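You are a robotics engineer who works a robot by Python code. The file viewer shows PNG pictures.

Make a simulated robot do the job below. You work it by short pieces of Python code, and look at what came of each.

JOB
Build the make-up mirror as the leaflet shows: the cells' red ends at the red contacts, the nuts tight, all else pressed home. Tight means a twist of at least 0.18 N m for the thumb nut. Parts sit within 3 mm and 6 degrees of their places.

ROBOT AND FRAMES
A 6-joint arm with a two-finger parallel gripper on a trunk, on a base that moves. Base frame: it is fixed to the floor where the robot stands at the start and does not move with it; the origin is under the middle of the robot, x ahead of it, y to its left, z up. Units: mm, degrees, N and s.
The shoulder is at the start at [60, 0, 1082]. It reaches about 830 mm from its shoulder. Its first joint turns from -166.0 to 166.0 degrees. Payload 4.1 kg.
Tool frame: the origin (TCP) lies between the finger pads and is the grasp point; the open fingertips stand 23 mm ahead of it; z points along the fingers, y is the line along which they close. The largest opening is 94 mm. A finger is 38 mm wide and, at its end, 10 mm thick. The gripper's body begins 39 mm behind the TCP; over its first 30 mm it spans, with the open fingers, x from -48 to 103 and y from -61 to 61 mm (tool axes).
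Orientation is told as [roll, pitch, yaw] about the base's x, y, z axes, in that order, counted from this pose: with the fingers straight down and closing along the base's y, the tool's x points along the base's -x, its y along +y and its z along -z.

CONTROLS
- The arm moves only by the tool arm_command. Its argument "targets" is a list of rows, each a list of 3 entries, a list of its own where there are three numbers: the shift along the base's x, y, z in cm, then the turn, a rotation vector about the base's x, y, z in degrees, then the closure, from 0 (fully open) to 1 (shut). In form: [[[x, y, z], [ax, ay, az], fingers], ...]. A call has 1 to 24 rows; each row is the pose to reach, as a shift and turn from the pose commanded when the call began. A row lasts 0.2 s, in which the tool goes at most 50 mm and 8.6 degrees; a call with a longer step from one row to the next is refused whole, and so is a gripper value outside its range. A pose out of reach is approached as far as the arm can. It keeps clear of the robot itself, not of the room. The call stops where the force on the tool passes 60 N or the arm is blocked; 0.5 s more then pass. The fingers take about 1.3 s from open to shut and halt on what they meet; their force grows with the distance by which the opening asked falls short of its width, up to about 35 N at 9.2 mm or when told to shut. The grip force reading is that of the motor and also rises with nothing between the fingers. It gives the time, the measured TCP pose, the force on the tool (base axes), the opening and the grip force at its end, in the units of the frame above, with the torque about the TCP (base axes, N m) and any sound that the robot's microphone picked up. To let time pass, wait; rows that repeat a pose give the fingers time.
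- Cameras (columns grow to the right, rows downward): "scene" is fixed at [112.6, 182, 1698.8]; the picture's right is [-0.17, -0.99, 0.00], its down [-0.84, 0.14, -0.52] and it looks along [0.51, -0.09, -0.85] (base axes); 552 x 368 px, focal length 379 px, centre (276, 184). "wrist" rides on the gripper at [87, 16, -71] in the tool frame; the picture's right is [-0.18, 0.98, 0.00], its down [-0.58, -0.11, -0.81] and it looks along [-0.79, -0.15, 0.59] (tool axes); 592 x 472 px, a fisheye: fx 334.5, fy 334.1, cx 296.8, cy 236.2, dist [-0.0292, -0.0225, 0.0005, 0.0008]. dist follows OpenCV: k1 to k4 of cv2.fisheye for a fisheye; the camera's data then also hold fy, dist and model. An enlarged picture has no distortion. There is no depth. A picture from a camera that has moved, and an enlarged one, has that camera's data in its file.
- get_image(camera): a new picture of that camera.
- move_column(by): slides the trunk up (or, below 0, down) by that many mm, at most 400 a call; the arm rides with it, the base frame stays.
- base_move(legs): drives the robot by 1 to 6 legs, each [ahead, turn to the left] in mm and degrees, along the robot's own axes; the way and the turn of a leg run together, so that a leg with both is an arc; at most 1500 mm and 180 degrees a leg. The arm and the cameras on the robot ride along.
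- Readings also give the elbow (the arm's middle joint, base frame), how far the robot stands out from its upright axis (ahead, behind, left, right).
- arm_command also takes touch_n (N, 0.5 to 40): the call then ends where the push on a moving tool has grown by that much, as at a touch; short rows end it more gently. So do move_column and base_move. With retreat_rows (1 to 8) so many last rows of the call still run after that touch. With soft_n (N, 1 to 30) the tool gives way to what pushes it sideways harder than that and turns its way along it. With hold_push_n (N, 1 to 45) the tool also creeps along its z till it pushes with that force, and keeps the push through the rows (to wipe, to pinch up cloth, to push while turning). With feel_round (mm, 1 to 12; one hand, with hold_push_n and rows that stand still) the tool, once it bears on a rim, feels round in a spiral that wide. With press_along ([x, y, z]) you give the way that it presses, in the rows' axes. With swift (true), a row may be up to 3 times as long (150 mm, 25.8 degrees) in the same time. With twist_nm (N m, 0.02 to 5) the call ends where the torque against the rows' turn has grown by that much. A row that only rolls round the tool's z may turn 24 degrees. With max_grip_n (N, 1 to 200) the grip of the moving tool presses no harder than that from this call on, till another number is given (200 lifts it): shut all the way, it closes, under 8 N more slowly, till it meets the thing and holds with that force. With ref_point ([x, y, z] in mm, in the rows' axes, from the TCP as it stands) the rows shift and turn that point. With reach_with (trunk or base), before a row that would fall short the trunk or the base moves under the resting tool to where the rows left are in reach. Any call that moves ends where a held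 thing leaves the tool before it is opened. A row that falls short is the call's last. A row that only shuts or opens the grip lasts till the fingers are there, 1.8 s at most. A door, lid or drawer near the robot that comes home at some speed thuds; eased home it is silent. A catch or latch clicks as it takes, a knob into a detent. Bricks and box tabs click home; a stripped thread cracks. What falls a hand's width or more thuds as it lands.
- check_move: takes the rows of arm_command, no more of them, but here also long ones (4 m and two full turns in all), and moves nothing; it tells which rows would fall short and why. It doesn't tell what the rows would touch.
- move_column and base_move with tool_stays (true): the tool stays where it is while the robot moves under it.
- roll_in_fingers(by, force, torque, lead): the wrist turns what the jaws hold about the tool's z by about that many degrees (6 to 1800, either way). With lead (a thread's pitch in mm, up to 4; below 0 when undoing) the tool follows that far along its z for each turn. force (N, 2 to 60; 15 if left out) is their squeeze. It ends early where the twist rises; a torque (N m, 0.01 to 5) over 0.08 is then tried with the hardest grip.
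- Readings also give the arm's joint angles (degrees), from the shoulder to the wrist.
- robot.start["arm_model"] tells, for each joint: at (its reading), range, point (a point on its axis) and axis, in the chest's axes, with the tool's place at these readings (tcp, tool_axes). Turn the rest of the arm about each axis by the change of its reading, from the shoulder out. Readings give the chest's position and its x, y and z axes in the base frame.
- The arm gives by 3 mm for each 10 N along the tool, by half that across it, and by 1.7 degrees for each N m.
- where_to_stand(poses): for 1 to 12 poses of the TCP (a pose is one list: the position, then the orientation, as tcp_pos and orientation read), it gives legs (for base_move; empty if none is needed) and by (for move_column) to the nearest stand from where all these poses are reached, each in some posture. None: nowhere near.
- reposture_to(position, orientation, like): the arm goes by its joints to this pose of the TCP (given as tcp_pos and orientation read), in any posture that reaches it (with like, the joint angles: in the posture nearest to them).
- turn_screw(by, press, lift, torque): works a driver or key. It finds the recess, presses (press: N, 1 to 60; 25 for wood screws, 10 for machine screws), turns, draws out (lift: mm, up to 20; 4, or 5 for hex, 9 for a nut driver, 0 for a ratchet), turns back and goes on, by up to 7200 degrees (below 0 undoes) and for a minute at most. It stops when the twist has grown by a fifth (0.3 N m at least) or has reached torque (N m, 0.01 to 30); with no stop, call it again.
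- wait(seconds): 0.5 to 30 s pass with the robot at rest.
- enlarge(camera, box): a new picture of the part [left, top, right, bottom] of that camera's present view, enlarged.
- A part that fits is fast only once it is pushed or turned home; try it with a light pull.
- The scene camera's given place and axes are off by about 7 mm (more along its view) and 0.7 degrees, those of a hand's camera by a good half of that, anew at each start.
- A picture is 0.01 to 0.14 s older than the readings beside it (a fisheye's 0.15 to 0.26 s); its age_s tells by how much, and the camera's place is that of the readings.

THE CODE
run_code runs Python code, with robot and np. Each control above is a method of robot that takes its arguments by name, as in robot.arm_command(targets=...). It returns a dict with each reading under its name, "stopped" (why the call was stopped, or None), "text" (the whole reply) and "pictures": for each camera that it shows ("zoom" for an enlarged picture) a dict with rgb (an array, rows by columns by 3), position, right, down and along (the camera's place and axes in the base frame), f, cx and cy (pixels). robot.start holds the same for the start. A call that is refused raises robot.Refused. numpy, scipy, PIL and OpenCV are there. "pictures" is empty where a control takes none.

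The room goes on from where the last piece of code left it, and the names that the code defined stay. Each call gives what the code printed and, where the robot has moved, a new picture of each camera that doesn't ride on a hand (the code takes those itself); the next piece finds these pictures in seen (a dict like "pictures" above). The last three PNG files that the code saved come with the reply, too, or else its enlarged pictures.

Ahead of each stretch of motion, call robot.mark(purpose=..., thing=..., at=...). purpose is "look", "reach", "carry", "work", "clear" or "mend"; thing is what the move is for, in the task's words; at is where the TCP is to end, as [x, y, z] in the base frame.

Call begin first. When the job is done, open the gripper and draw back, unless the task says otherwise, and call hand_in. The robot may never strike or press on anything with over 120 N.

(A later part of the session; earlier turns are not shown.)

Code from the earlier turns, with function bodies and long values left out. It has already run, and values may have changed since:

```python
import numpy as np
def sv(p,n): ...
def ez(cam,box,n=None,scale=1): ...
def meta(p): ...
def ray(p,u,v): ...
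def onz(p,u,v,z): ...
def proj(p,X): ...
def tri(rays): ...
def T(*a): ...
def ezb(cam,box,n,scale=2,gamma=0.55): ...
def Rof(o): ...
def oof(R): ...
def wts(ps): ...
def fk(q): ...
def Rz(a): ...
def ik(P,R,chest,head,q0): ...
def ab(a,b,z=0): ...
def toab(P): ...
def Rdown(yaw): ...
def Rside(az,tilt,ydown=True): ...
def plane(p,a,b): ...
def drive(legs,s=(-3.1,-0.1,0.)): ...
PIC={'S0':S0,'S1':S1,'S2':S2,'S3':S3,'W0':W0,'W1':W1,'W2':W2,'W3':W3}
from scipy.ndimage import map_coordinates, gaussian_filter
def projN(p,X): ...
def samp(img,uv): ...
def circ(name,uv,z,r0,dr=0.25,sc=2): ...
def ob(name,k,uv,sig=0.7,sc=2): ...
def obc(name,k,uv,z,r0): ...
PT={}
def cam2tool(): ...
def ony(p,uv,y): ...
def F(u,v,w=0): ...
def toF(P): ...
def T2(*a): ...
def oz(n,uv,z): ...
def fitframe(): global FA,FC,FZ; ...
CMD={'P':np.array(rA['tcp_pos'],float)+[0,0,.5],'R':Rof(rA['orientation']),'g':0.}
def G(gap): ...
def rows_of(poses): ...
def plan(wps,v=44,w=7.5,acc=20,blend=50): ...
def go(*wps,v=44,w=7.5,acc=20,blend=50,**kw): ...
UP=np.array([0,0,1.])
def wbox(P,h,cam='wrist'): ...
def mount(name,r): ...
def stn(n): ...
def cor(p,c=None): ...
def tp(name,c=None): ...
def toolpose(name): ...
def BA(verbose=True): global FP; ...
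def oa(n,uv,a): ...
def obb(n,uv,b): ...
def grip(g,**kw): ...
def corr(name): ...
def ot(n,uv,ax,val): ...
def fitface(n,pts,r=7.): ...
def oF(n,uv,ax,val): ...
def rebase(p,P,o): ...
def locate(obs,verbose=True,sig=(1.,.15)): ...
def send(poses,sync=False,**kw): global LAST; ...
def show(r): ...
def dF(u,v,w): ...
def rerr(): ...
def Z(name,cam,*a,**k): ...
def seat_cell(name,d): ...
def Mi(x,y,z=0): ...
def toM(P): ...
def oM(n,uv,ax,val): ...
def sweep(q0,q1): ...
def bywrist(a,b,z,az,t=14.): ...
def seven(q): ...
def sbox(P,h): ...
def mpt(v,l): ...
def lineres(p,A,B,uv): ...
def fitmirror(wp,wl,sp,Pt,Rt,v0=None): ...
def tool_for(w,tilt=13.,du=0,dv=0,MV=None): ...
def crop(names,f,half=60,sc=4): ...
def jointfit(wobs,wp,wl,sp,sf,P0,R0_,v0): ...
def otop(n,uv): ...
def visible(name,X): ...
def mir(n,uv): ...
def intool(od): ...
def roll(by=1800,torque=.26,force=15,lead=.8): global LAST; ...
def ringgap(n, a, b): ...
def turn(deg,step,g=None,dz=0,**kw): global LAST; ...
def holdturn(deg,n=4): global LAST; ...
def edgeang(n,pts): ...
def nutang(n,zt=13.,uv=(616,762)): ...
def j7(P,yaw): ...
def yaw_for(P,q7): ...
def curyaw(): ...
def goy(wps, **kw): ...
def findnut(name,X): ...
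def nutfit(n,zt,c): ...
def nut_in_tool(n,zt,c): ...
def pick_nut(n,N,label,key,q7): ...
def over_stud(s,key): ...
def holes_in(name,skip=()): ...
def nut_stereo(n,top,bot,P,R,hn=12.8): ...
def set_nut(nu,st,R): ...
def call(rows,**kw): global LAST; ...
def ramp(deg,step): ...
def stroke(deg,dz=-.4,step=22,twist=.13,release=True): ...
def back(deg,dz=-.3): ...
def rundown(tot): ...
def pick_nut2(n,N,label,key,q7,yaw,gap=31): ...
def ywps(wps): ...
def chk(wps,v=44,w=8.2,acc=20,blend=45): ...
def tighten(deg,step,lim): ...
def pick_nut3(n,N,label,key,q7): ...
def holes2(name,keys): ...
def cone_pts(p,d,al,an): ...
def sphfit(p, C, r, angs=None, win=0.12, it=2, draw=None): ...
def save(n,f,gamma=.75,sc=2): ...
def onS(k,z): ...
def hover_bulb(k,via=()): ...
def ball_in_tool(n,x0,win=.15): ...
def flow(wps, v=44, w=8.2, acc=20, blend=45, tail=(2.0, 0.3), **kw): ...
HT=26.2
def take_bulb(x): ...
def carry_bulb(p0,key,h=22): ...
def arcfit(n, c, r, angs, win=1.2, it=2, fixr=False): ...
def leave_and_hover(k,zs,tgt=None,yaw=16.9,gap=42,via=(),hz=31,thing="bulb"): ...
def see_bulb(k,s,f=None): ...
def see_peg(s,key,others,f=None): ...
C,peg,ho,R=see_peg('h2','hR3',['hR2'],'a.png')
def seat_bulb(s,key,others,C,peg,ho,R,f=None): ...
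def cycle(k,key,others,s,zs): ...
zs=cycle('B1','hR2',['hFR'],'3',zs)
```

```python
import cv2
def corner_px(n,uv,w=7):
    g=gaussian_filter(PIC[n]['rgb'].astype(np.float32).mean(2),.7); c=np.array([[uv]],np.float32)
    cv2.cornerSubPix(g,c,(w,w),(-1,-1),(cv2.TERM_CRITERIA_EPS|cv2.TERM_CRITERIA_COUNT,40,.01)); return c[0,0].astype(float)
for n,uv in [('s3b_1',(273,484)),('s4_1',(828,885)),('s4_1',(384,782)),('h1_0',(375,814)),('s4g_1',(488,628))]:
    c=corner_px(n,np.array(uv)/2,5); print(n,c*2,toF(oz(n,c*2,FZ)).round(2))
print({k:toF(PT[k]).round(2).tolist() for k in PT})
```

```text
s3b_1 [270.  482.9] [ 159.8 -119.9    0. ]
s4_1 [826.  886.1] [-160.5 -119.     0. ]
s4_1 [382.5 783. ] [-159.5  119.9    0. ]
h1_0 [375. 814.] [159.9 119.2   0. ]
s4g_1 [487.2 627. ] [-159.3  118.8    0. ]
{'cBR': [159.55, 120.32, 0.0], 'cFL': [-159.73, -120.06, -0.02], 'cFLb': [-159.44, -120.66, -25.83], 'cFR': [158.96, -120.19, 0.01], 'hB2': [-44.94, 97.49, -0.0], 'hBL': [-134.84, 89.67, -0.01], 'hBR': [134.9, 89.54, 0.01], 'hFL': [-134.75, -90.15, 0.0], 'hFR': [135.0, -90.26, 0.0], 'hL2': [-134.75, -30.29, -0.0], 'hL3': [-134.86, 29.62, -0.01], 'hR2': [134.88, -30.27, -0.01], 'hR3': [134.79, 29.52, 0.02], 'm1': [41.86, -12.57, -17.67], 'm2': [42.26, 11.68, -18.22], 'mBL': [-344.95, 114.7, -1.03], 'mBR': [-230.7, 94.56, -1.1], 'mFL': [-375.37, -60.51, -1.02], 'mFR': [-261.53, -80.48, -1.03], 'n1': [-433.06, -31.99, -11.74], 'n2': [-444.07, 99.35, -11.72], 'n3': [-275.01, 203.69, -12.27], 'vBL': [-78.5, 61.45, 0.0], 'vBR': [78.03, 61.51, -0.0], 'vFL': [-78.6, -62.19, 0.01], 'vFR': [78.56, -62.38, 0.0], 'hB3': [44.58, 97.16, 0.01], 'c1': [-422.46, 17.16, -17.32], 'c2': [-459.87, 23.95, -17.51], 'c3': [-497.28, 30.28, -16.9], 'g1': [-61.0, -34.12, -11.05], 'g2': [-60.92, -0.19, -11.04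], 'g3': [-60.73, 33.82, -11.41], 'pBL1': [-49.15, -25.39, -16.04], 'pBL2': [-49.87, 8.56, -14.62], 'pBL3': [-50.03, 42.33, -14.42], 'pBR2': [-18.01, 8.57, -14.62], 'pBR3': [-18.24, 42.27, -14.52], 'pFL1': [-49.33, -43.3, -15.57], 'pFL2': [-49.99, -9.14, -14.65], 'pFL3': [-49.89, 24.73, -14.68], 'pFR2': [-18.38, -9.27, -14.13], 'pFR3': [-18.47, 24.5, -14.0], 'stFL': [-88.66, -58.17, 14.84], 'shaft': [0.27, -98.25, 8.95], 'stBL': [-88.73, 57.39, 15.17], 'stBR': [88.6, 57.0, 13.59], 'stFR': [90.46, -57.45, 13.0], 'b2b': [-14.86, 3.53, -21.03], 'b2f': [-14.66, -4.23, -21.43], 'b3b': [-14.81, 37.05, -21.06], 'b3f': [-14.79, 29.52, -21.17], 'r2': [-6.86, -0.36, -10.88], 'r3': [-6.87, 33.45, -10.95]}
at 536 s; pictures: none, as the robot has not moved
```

```python
k,key,s='B2','hFR','4'
leave_and_hover(k,zs)
x=see_bulb(k,'b'+s,'c.png')
p0=take_bulb(x)
carry_bulb(p0,key,h=26)
C,peg,ho,R=see_peg('h'+s,key,[],'b.png'); save('h4_0','a.png')
n='h4_0'; uv=projN(cor(PIC[n]),F(160,-120.3,0)); c=corner_px(n,uv,6); print(uv*2,c*2,toF(oz(n,c*2,FZ)).round(2))
```

```text
t=537.0 P=[ 682.6 -308.5  842.9] o=[ 0.1 -0.4 27.2] F=[0.3 0.3 0.7] T=[0.01, 0.0, -0.03] gap=41.9 gf=0.1 q=[54, 50, 0, 80, 0, 50, -64] 
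t=541.2 P=[660.9 289.3 856.4] o=[ 0.  -0.1 17.5] F=[ 0.1 -0.4  0.2] T=[0.01, 0.03, -0.01] gap=41.9 gf=0.0 q=[-16, 42, 0, 93, 0, 46, 16] 
B2 pred [ 1.6 -0.7 31.4] by size [ 2.1  0.2 31.5] 90 0.07
t=542.3 P=[658.8 288.5 835.2] o=[ 0.1 -0.2 17.5] F=[-0.4  0.1 -0.2] T=[-0.03, -0.03, 0.06] gap=41.9 gf=0.0 q=[-16, 44, 0, 93, 0, 43, 16] 
t=543.3 P=[658.7 288.6 835.1] o=[ 0.  -0.2 17.5] F=[ 1.7 -0.6  0.9] T=[0.02, 0.0, -0.01] gap=32.7 gf=35.6 q=[-16, 44, 0, 93, 0, 43, 16] ['mean force: [0.09, -0.2, 0.16]']
t=547.8 P=[ 630.3 -333.9  871.4] o=[ 0.2  0.2 27. ] F=[ 0.4 -0.4  0.2] T=[-0.01, 0.02, 0.0] gap=32.7 gf=35.0 q=[59, 43, 0, 87, 0, 50, -69] 
ball [-0.44, -0.16, 8.89] 77 0.09
neck [-0.62, -0.19, 35.09] 46 peg [-0.55, -0.2, 45.49] 41
hFR 6.16 [-0.1 -8.4] | st [0.01, 1.15, 0.42, -0.03, 0.0, 0.0] res [0.0, 0.2]
hole [2.13, -0.23, 61.58] [2.17, -0.25, 61.58] (np.float64(6.24), 90) height over cmd 1.38
[168.4 211.4] [173.  213.6] [ 159.7 -120.1    0. ]
at 548 s; pictures: scene, c.png, b.png, a.png
```

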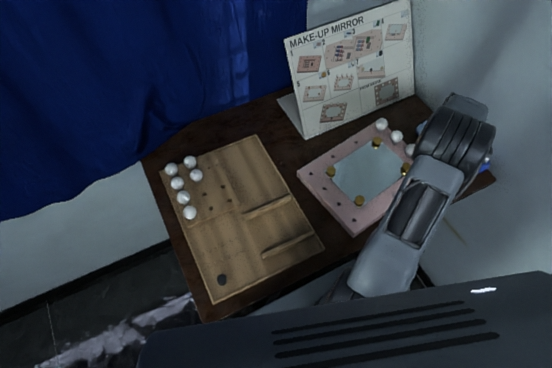

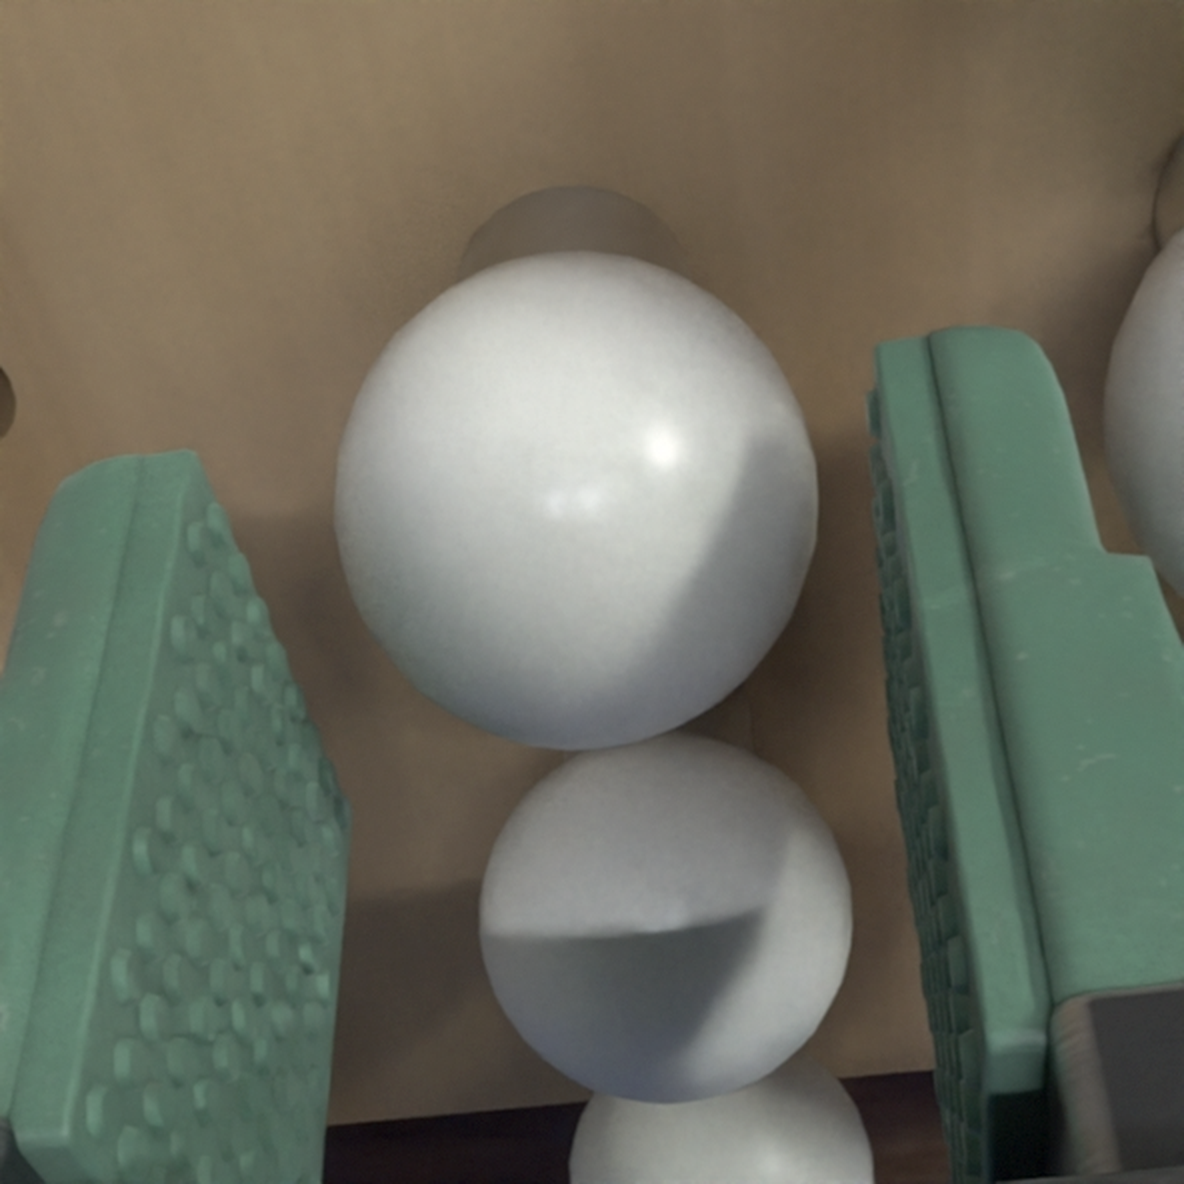

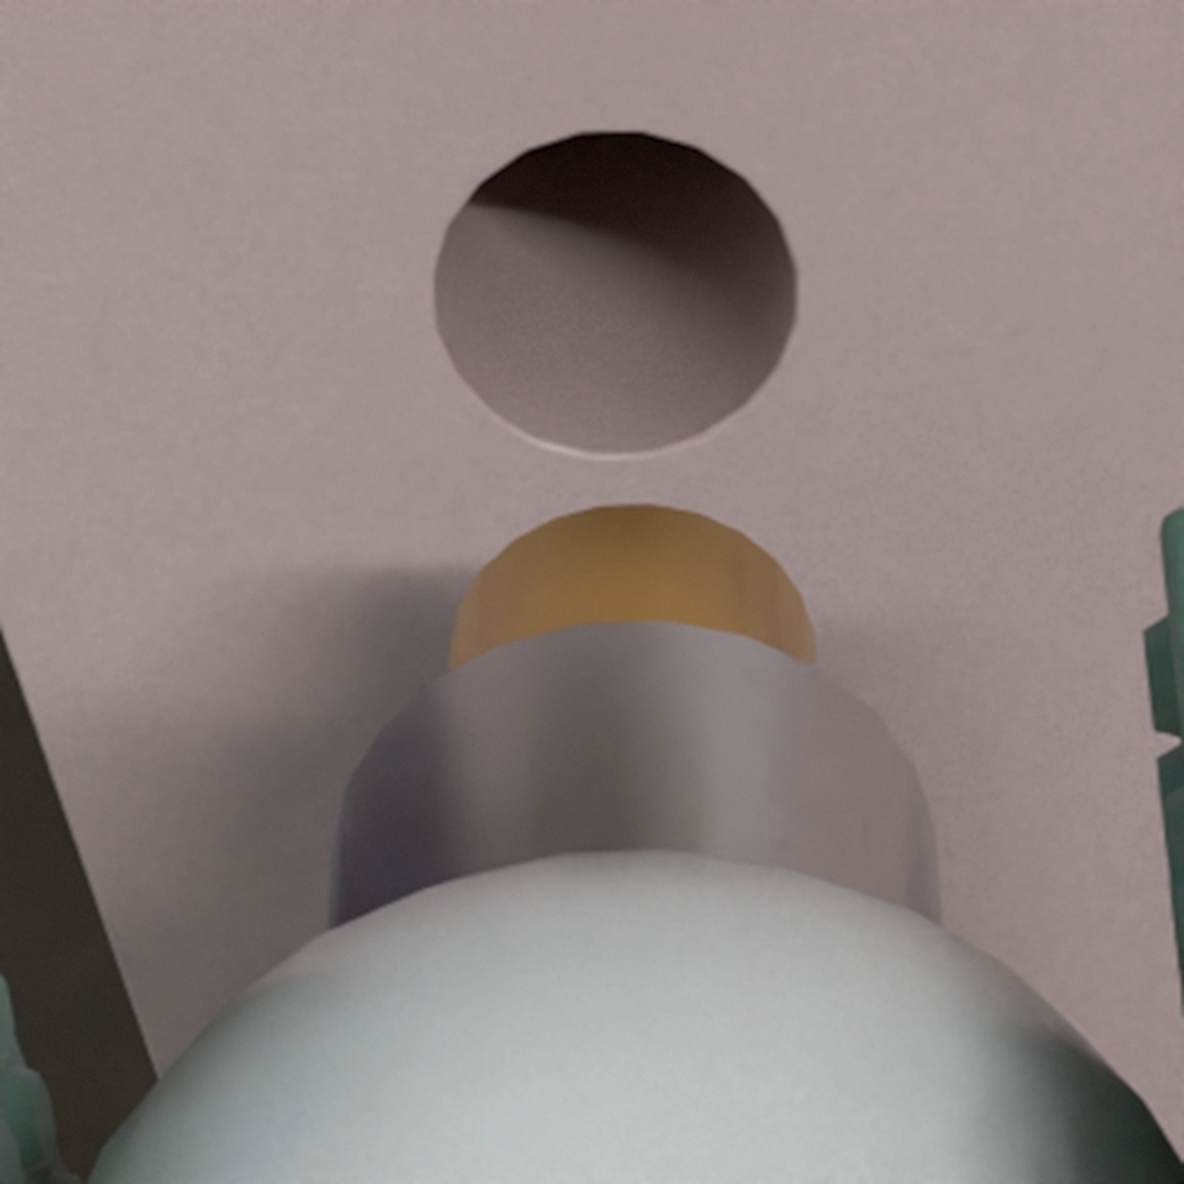

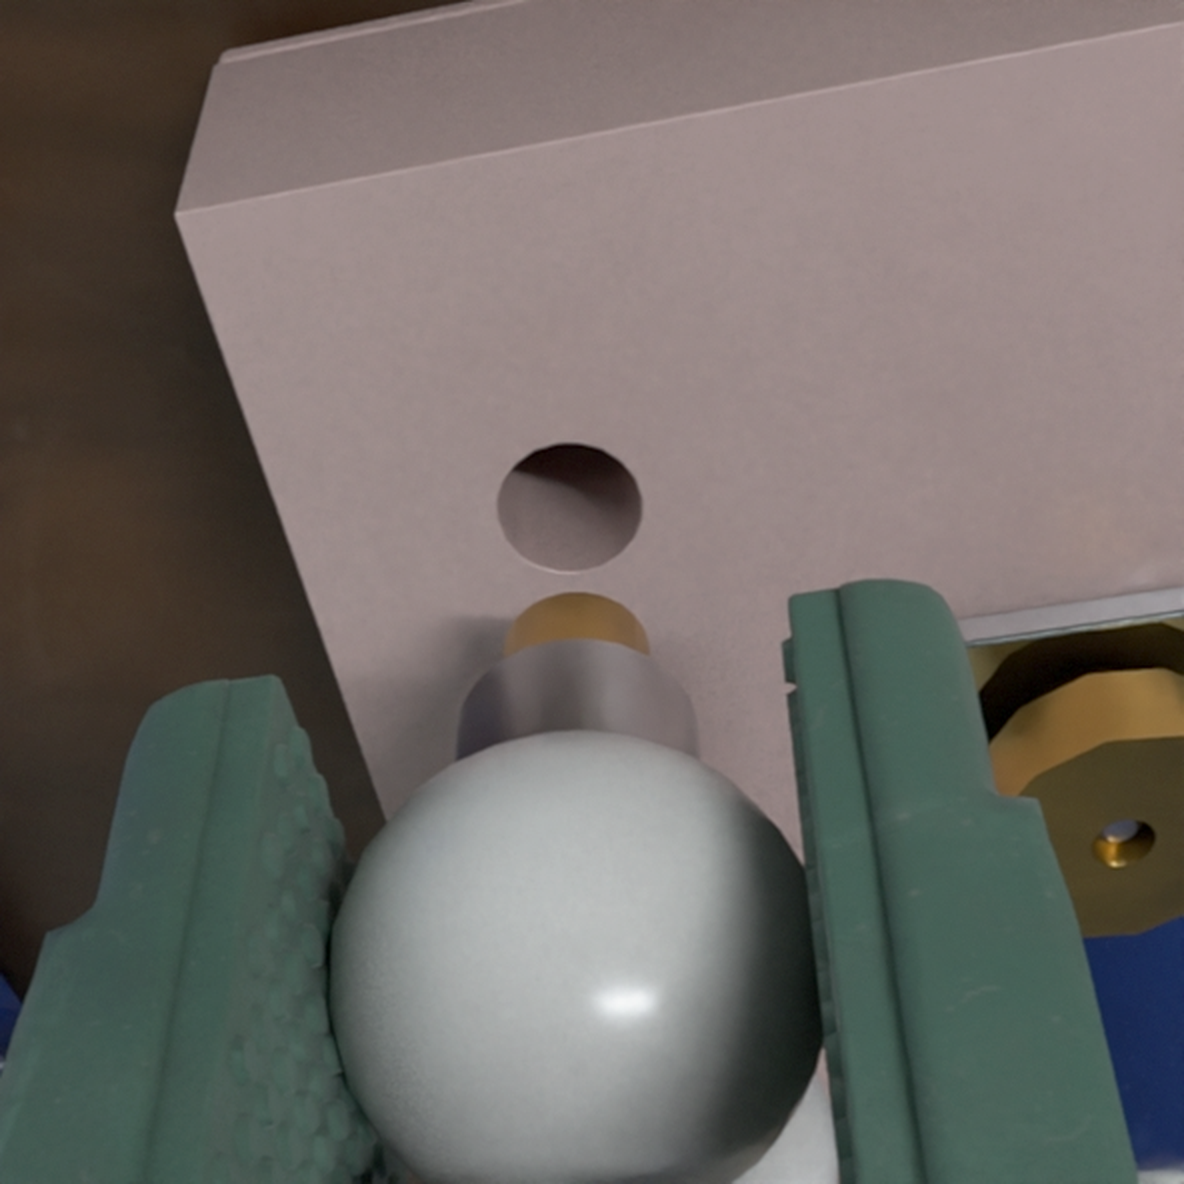

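```python
def corner_obs(n,X):
    uv=projN(cor(PIC[n]),X); c=corner_px(n,uv,8); c=corner_px(n,c,6); print('corner',(c-uv).round(1),end=' | '); return [(n,c*2,X)] if np.linalg.norm(c-uv)<14 else []
def seat_bulb(s,key,others,C,peg,ho,R,f=None,corner=None):
    d=ho-peg; zs=FZ+C[2]+HT
    if np.hypot(d[0],d[1])>4: raise RuntimeError('far')
    e=(PT[key]-R@ho)-CMD['P']; CMD['P']=CMD['P']+e*[.6,.6,.35]      # book-keeping only: keep my idea of the commanded place near the seen one
    tgt=CMD['P']+R@np.array([d[0],d[1],0]); tgt[2]=FZ+peg[2]+3.5
    send([(CMD['P']+(tgt-CMD['P'])*np.array([a,a,b]),CMD['R'],1.) for a,b in [(.5,.35),(.95,.8),(1,.97),(1,1)]])
    Z(s+'b_2','wrist',[255,100,335,180]); Z(s+'b_1','wrist',[60,0,540,280]); Z(s+'b_0','wrist',[205,50,395,240])
    P,R=toolpose(s+'b_2'); h0=R.T@(PT[key]-P); h0[:2]=peg[:2]
    c,_,m=arcfit(s+'b_2',h0,6.27,np.arange(-50,71,3.),win=1.3,it=3,fixr=True)
    obs=holes2(s+'b_1',others)+[(s+'b_2',projN(tp(s+'b_2'),c)*2,PT[key])]
    if corner is not None: obs+=corner_obs(s+'b_0',corner)
    P,R=locate(obs,sig=(.8,.12)); ho=R.T@(PT[key]-P); d=ho-peg; print('arc',c.round(2).tolist(),m,'left',d.round(2).tolist())
    if np.hypot(d[0],d[1])>1.6: raise RuntimeError('off')
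    p1=CMD['P']+R@np.array([d[0],d[1],0])*.85
    r=go((p1-1.5*UP,None),(np.r_[p1[:2],zs-4],None),v=2.5,acc=3,blend=.5,touch_n=5); h=CMD['P'][2]-zs; print('above seat by',round(h,1))
    if h>7.8: Z(s+'c_2','wrist',[235,105,355,225],'a.png'); raise RuntimeError('on the rim')
    robot.mark(purpose="work",thing="bulb",at=np.r_[CMD['P'][:2],zs].tolist())
    r=go((np.r_[CMD['P'][:2],zs-8],None),v=3,acc=3,touch_n=22)
    Z(s+'d_2','wrist',[225,105,365,275],f)
    print('tcp over seat',round(r['tcp_pos'][2]-zs,1),'ball',ball_in_tool(s+'d_2',np.array([0,0,8.5]))[0])
    if 'snap' not in r['text']: raise RuntimeError('no snap')
    return zs
o=tp('h4_2')['position']; ho2=o+(np.array([2.15,-.24,61.58])-o)*(6.27/6.24); print(ho2)
c=corner_px('h4_0',np.array([173,213.6])/2,6); CFR=(PT['hFR']-R@ho2)+R@ot('h4_0',c*2,2,ho2[2]); CFR=oz('h4_0',c*2,FZ); CFR=PT['hFR']+(CFR-PT['hFR'])*(6.27/6.24); print(toF(CFR))
zs=seat_bulb('h4','hFR',[],C,peg,ho2,R,'a.png',corner=CFR)
```

```text
[ 1.7 -0.3 62.2]
[ 159.8 -120.2   -0. ]
t=548.6 P=[ 628.4 -334.5  858.7] o=[ 0.2  0.1 27. ] F=[ 0.2 -0.4 -0.5] T=[0.02, 0.0, 0.01] gap=32.7 gf=34.5 q=[60, 44, 0, 87, 0, 48, -69] 
corner [-1.6 -3.9] | st [0.32, 0.64, -0.32, -0.03, 0.03, 0.0] res [0.3, 0.2, -0.6, -0.2]
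arc [-0.18, -0.78, 48.79] 41 left [-0.2, -0.65, 4.05]
t=550.2 P=[ 629.5 -335.   850.8] o=[ 0.2  0.1 27. ] F=[ 0.   0.9 -3.6] T=[0.05, -0.01, -0.01] gap=32.7 gf=35.5 q=[60, 45, 0, 87, 0, 48, -69] ["stopped in row 6: the force on the tool changed by as much as was asked; the commanded pose now lies on the row's line, as far along as the tool got"]
above seat by 5.3
t=551.7 P=[ 629.7 -335.2  845.4] o=[ 0.2  0.  27. ] F=[-1.4  2.8 11.2] T=[0.06, 0.05, -0.02] gap=32.7 gf=35.1 q=[60, 46, 0, 87, 0, 47, -69] ['heard: snap']
tcp over seat -0.1 ball [-0.4 -0.1  8.9]
at 552 s; pictures: scene, a.png
```

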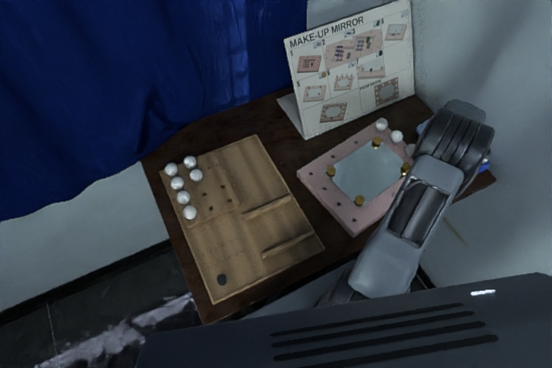

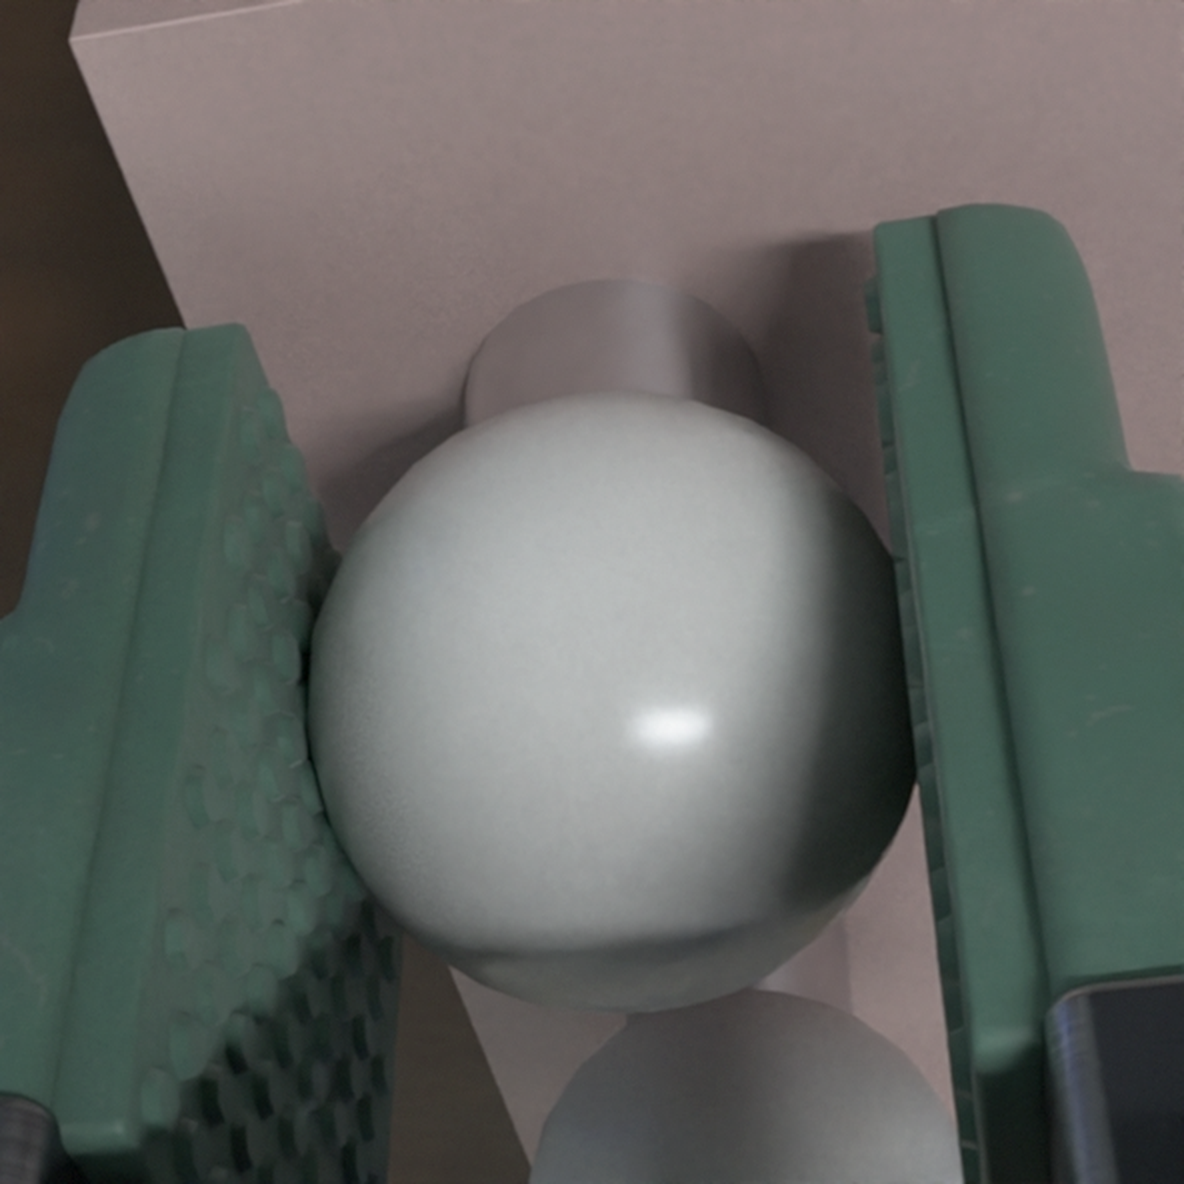

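```python
def cycle(k,key,others,s,zs,corner=None):
    leave_and_hover(k,zs)
    x=see_bulb(k,'b'+s)
    p0=take_bulb(x)
    carry_bulb(p0,key,h=26)
    C,peg,ho,R=see_peg('h'+s,key,others); save('h'+s+'_1','b.png')
    if np.hypot(*(peg-C)[:2])>1.5: raise RuntimeError('tilted')
    return seat_bulb('h'+s,key,others,C,peg,ho,R,'a.png',corner=corner)
zs=cycle('A1','hB3',['hB2'],'5',zs)
```

```text
t=552.6 P=[ 631.3 -335.3  847.5] o=[ 0.2  0.1 27. ] F=[0.7 0.1 0.3] T=[-0.04, 0.0, 0.0] gap=41.9 gf=0.1 q=[60, 46, 0, 87, 0, 47, -69] 
t=557.1 P=[594.4 327.1 860.2] o=[ 0.1 -0.2 17.5] F=[-0.6  0.   0.5] T=[0.0, -0.02, -0.05] gap=41.9 gf=0.1 q=[-24, 37, 0, 100, 0, 42, 24] 
A1 pred [-0.  -0.6 32.8] by size [ 0.7 -0.2 34.3] 87 0.06
t=558.3 P=[595.5 326.7 836.2] o=[ 0.1 -0.3 17.5] F=[ 0.  -0.5  1.2] T=[0.02, 0.01, -0.01] gap=41.9 gf=0.0 q=[-24, 40, 0, 100, 0, 39, 24] 
t=559.3 P=[595.6 326.5 835.1] o=[ 0.1 -0.3 17.5] F=[ 0.2  0.1 -0.2] T=[0.02, -0.01, 0.01] gap=32.7 gf=35.4 q=[-24, 40, 0, 100, 0, 39, 24] ['mean force: [0.19, 0.1, -0.23]']
t=563.3 P=[ 757.8 -170.6  872.7] o=[ 0.   0.  27.4] F=[0.2 0.5 0.4] T=[-0.04, -0.01, 0.01] gap=32.7 gf=34.5 q=[37, 47, 0, 80, 0, 54, -47] 
ball [-0.09, -0.15, 9.85] 76 0.1
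neck [-0.29, -0.11, 36.05] 44 peg [-0.24, -0.07, 46.45] 41
hB2 5.99 [-0.6 -0.9] | hB3 6.17 [ 0.3 -2.6] | st [-0.04, 0.49, -0.21, -0.01, 0.0, 0.01] res [0.4, 0.2, -0.1, 0.0]
hole [0.59, 0.78, 62.13] [0.58, 0.72, 62.13] (np.float64(6.24), 85) height over cmd 1.93
t=564.1 P=[ 757.2 -170.8  861.9] o=[ 0.  -0.1 27.3] F=[-0.6  0.8  0.4] T=[-0.04, 0.01, 0.0] gap=32.7 gf=35.5 q=[37, 48, 0, 80, 0, 52, -47] 
hB2 6.09 [-3.3  0.5] | st [1.06, -0.05, -0.35, 0.01, 0.07, 0.02] res [0.7, -0.1, 0.1, 0.0]
arc [-0.23, -0.56, 51.36] 41 left [-0.1, -0.5, 5.06]
t=566.1 P=[ 756.6 -169.4  853.4] o=[-0.3 -0.3 27.3] F=[ 0.5 -0.8 -0.6] T=[-0.02, -0.01, 0.02] gap=32.7 gf=35.0 q=[37, 49, 0, 80, 0, 51, -47] ["stopped in row 7: the force on the tool changed by as much as was asked; the commanded pose now lies on the row's line, as far along as the tool got"]
above seat by 7.0
t=567.6 P=[ 756.5 -169.3  846.7] o=[-0.6 -0.5 27.4] F=[-0.6 -0.8 17.5] T=[-0.03, 0.04, -0.01] gap=32.7 gf=34.7 q=[37, 50, 0, 80, 0, 50, -47] ['heard: snap']
tcp over seat 0.3 ball [-0.3 -0.2 10. ]
at 568 s; pictures: scene, b.png, a.png
```

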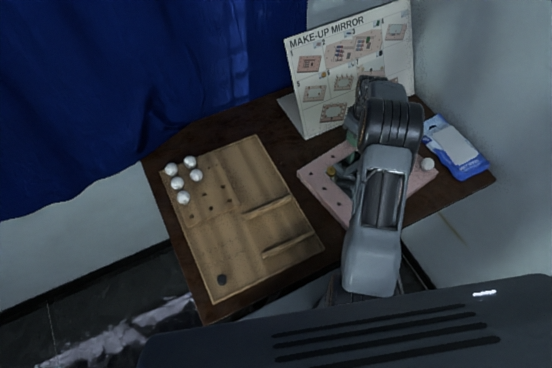

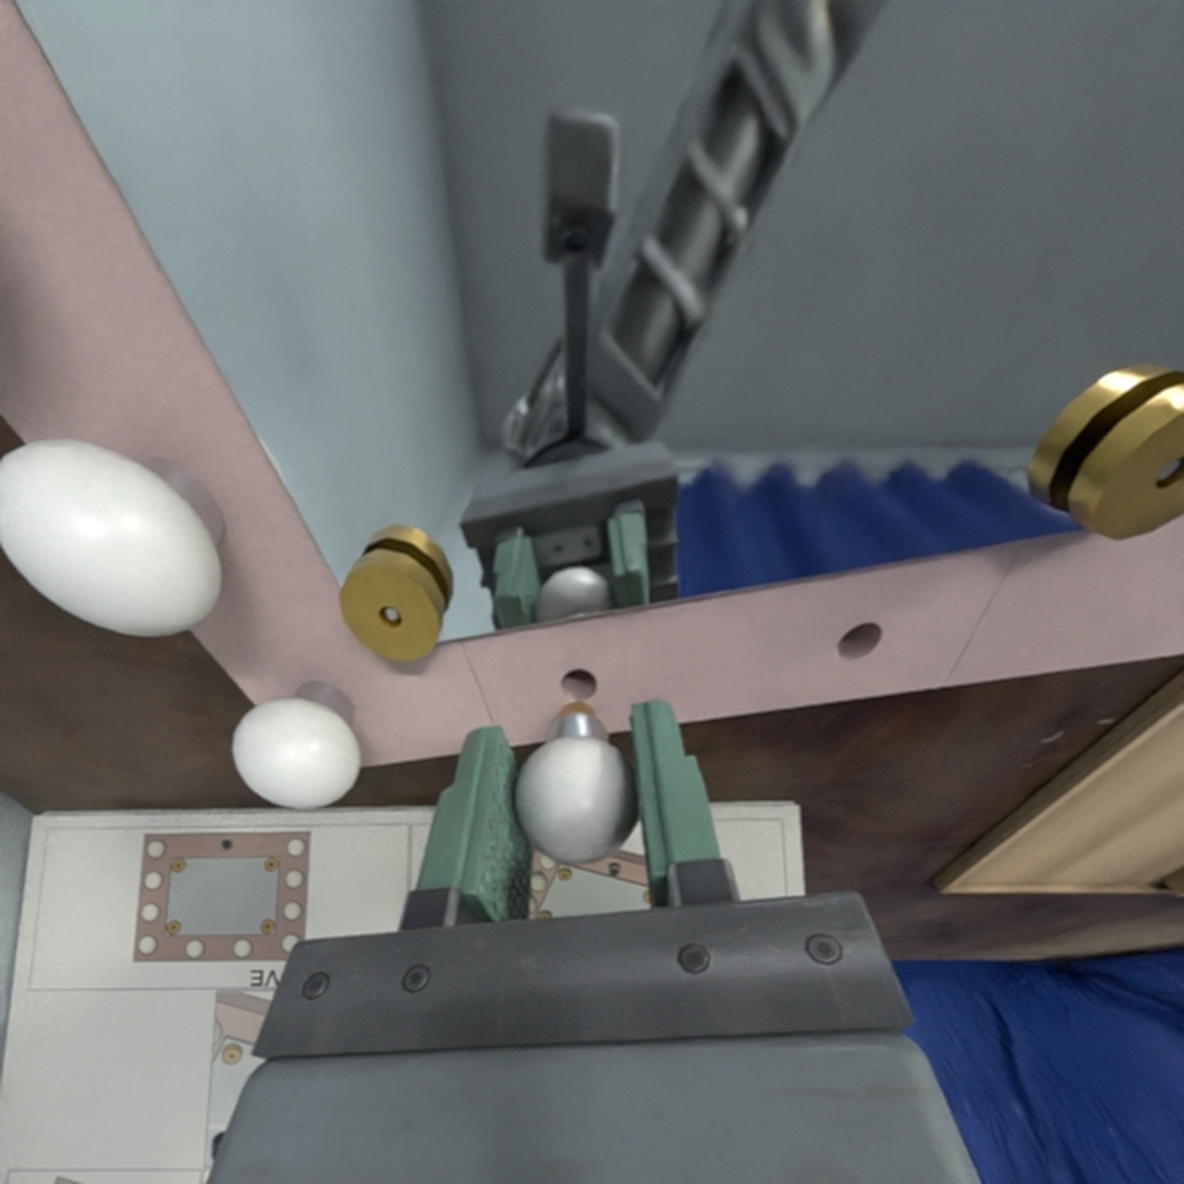

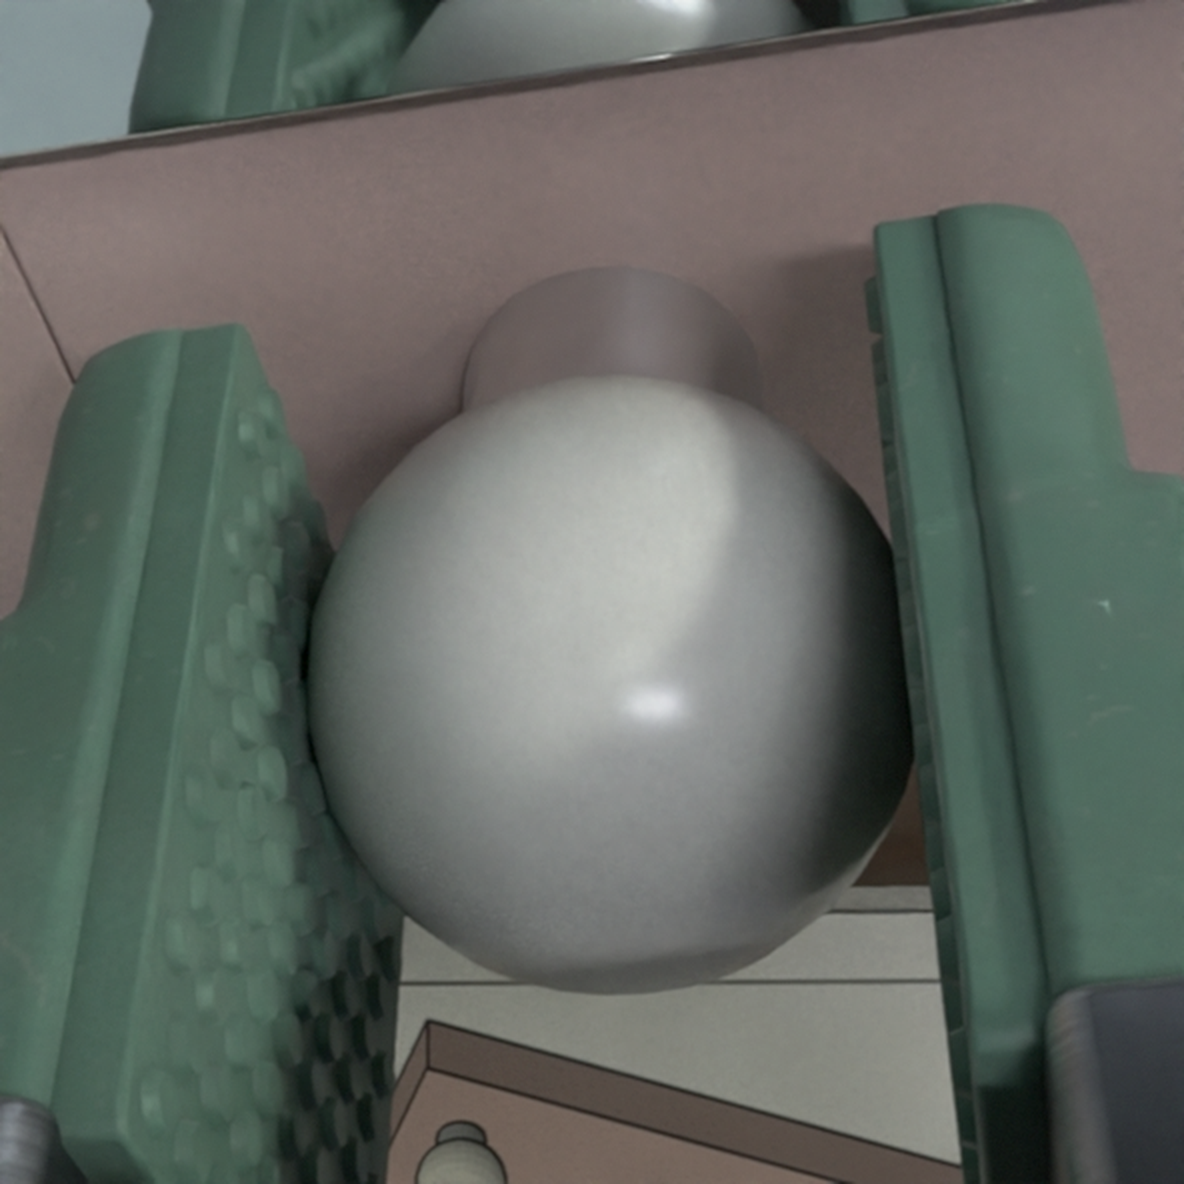

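```python
zs=cycle('A2','hB2',['hBL'],'6',zs)
```

```text
t=568.5 P=[ 755.4 -169.1  845.1] o=[ 0.1 -0.2 27.4] F=[ 0.1 -0.3  0. ] T=[-0.02, -0.04, 0.01] gap=41.8 gf=0.0 q=[37, 50, 0, 80, 0, 50, -47] 
t=572.2 P=[641.7 342.2 856.1] o=[ 0.1 -0.2 17.6] F=[-0.5 -0.2  0.1] T=[0.03, -0.03, -0.01] gap=41.8 gf=0.0 q=[-22, 44, 0, 88, 0, 48, 22] 
A2 pred [-0.1 -1.1 30.5] by size [-0.8 -0.9 31.4] 83 0.07
t=573.3 P=[643.7 341.6 831.2] o=[ 0.1 -0.2 17.6] F=[-0.3 -0.4  0.3] T=[0.0, 0.01, -0.01] gap=41.8 gf=0.2 q=[-22, 47, 0, 88, 0, 45, 22] 
t=574.6 P=[643.7 341.8 831.6] o=[ 0.1 -0.2 17.6] F=[-0.9  0.5 -0.1] T=[0.01, 0.01, 0.03] gap=32.9 gf=35.2 q=[-22, 47, 0, 88, 0, 45, 22] ['mean force: [-0.13, -0.11, 0.05]']
t=578.2 P=[716.2 -88.5 869.5] o=[ 0.2 -0.3 27.3] F=[ 0.1  0.  -0.8] T=[-0.01, 0.0, 0.0] gap=32.9 gf=35.1 q=[30, 38, 0, 97, 0, 45, -40] 
ball [0.35, -0.1, 6.68] 80 0.08
neck [0.15, -0.25, 32.88] 44 peg [0.2, -0.28, 43.28] 41
hBL 5.98 [ 0.2 -0.3] | hB2 6.25 [ 0.3 -1.6] | st [-0.05, 0.23, 0.06, -0.01, 0.0, -0.0] res [-0.0, -0.1, -0.0, 0.1]
hole [0.46, -0.92, 59.89] [0.51, -1.0, 59.89] (np.float64(6.27), 80) height over cmd -0.3
t=579.1 P=[715.4 -89.1 855.4] o=[ 0.2 -0.3 27.3] F=[-0.4 -0.5  0.5] T=[0.01, 0.01, -0.02] gap=32.9 gf=35.3 q=[30, 39, 0, 97, 0, 44, -40] 
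hBL 5.98 [-0.6 -2.5] | st [-0.02, 1.34, 0.0, -0.08, 0.01, -0.0] res [0.7, -0.2, -0.1, 0.2]
arc [1.7, -0.45, 46.0] 41 left [0.59, -0.34, 3.92]
t=580.9 P=[716.6 -89.8 848.8] o=[ 0.2 -0.3 27.3] F=[-0.2  0.  -1.3] T=[0.03, 0.02, 0.0] gap=32.9 gf=34.6 q=[30, 40, 0, 97, 0, 43, -40] ["stopped in row 6: the force on the tool changed by as much as was asked; the commanded pose now lies on the row's line, as far along as the tool got"]
above seat by 5.5
t=582.2 P=[717.6 -90.3 843.4] o=[ 0.2 -0.4 27.3] F=[-1.6  3.5 16.8] T=[0.08, 0.09, -0.03] gap=32.9 gf=35.1 q=[30, 41, 0, 97, 1, 42, -40] ['heard: snap']
tcp over seat 0.1 ball [ 0.2 -0.2  6.8]
at 582 s; pictures: scene, b.png, a.png
```

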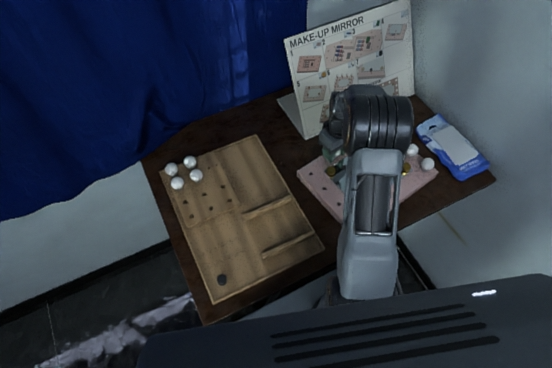

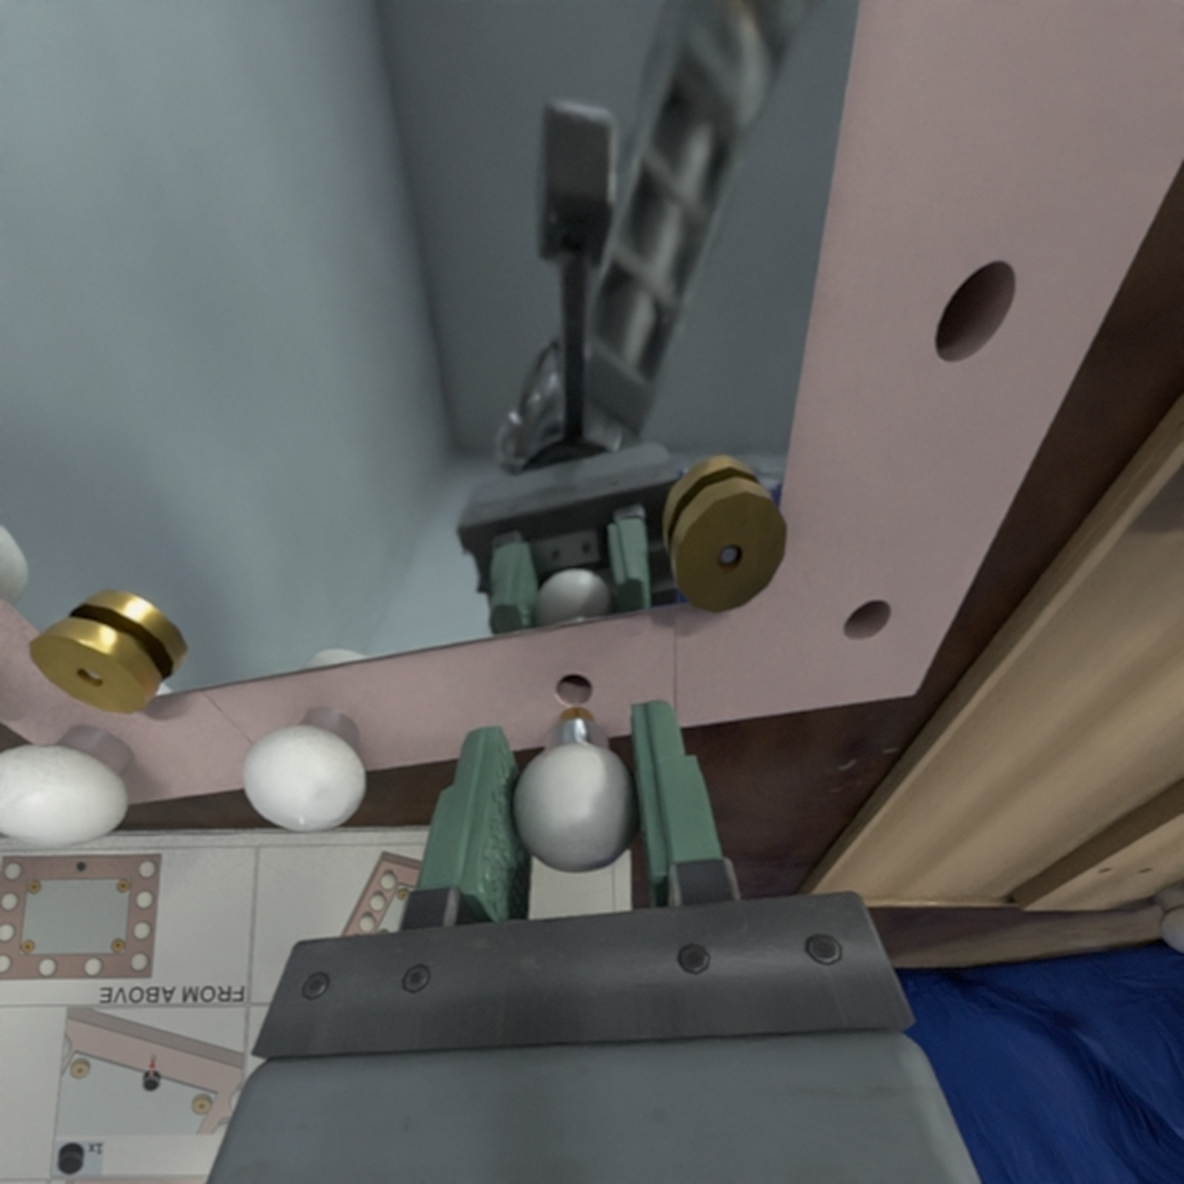

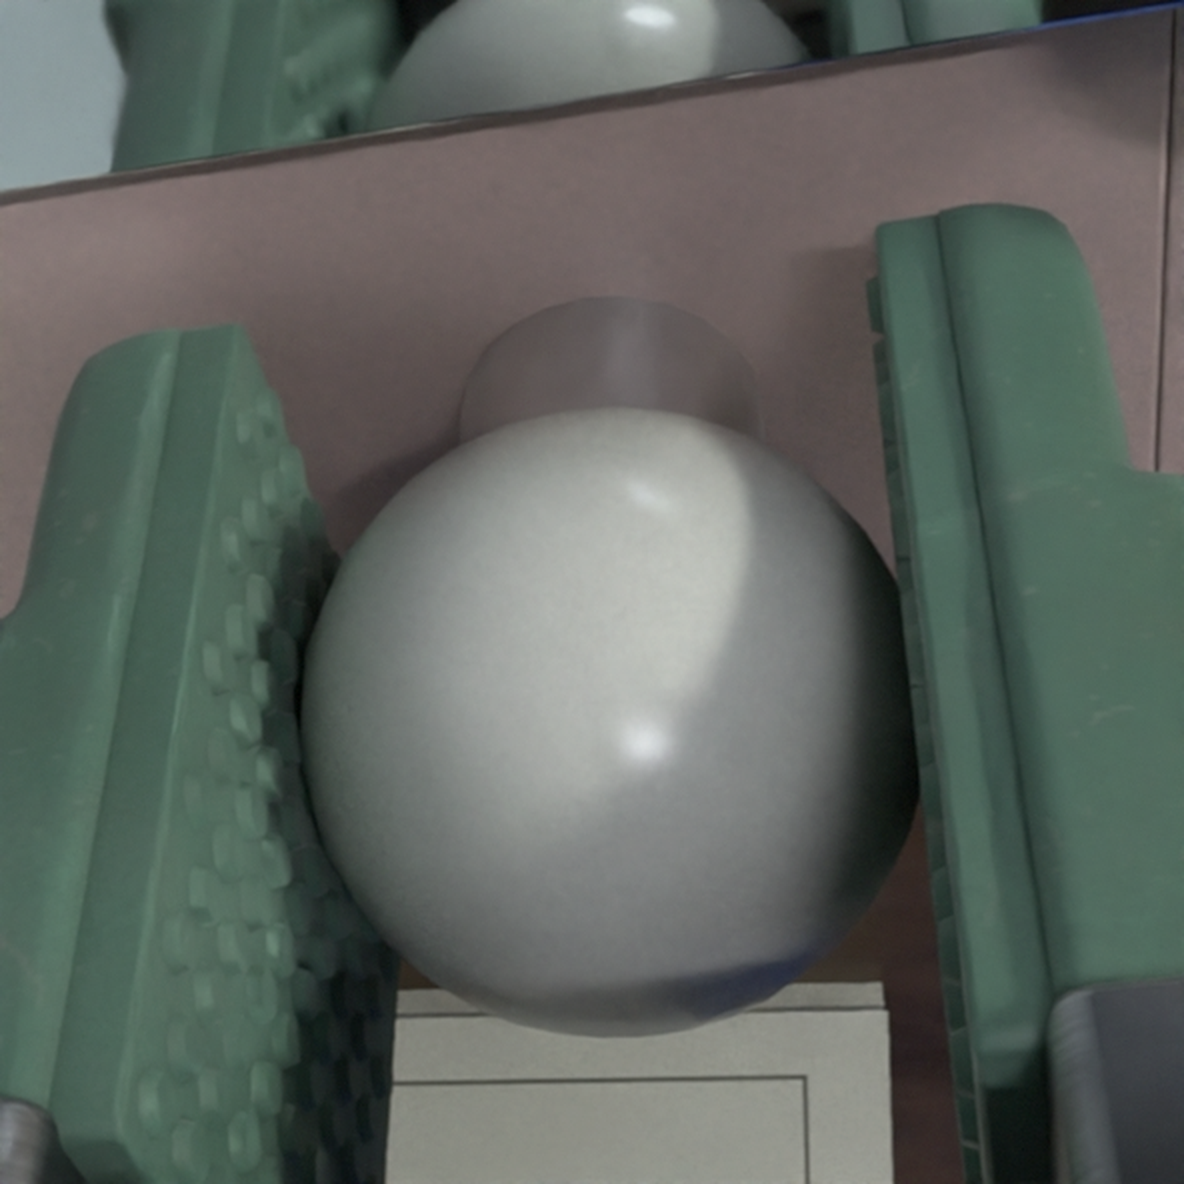

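```python
zs=cycle('B3','hBL',['hL3'],'7',zs)
```

```text
t=583.2 P=[715.5 -89.7 843.1] o=[ 0.2 -0.4 27.3] F=[-0.4 -0.6 -0.2] T=[0.02, 0.0, 0.0] gap=42.0 gf=0.1 q=[30, 41, 0, 97, 0, 42, -40] 
t=586.3 P=[705.6 302.7 856. ] o=[ 0.  -0.3 17.4] F=[ 0.   0.3 -0.4] T=[-0.01, 0.01, -0.01] gap=42.0 gf=0.0 q=[-14, 49, 0, 79, 0, 52, 15] 
B3 pred [-0.7 -0.4 30.9] by size [ 0.1 -0.7 32.3] 86 0.07
t=587.6 P=[707.1 302.1 833.5] o=[ 0.  -0.4 17.6] F=[ 0.3 -0.3 -0.5] T=[0.01, -0.01, 0.01] gap=42.0 gf=0.0 q=[-14, 51, 0, 79, 0, 49, 15] 
t=588.6 P=[707.2 302.3 833.4] o=[ 0.  -0.4 17.3] F=[0.5 0.7 0.6] T=[0.03, 0.01, -0.03] gap=32.7 gf=35.5 q=[-14, 51, 0, 79, 0, 49, 15] ['mean force: [0.03, -0.13, -0.02]']
t=591.7 P=[667.4 -12.9 870.2] o=[ 0.1 -0.3 27.1] F=[0.6 0.1 0.8] T=[0.01, -0.02, -0.02] gap=32.7 gf=34.9 q=[21, 30, 0, 112, 0, 39, -31] 
ball [0.14, -0.13, 8.35] 77 0.09
neck [0.01, -0.07, 34.55] 45 peg [0.09, 0.03, 44.95] 41
hL3 6.03 [ 1.7 -0.8] | hBL 6.13 [ 2.7 -4.7] | st [-0.47, 0.82, -0.34, -0.02, -0.0, -0.01] res [-0.5, -0.5, 0.1, 0.3]
hole [-0.1, -0.15, 60.88] [-0.05, -0.26, 60.88] (np.float64(6.25), 63) height over cmd 0.68
t=592.6 P=[669.1 -12.4 859.4] o=[ 0.1 -0.3 27.1] F=[ 0.4  0.1 -0.3] T=[-0.01, 0.0, -0.03] gap=32.7 gf=35.1 q=[21, 31, 0, 111, 0, 37, -31] 
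hL3 6.03 [0.6 1.6] | st [0.09, -0.06, -0.42, 0.01, 0.02, -0.01] res [-0.8, -0.6, 0.1, 0.1]
arc [0.32, -0.09, 49.14] 41 left [0.09, -0.13, 4.37]
t=594.3 P=[669.2 -12.9 849.9] o=[ 0.1 -0.3 27.1] F=[ 0.7 -0.5 -0.9] T=[-0.02, 0.0, 0.0] gap=32.7 gf=35.7 q=[21, 32, 0, 111, 0, 36, -31] ["stopped in row 6: the force on the tool changed by as much as was asked; the commanded pose now lies on the row's line, as far along as the tool got"]
above seat by 4.9
t=595.6 P=[668.9 -13.2 845.4] o=[-0.1 -0.5 27.2] F=[-2.9  0.6 16.4] T=[-0.05, 0.04, -0.01] gap=32.7 gf=34.3 q=[21, 33, 0, 111, 0, 35, -31] ['heard: snap']
tcp over seat 0.4 ball [-0.  -0.1  8.4]
at 596 s; pictures: scene, b.png, a.png
```

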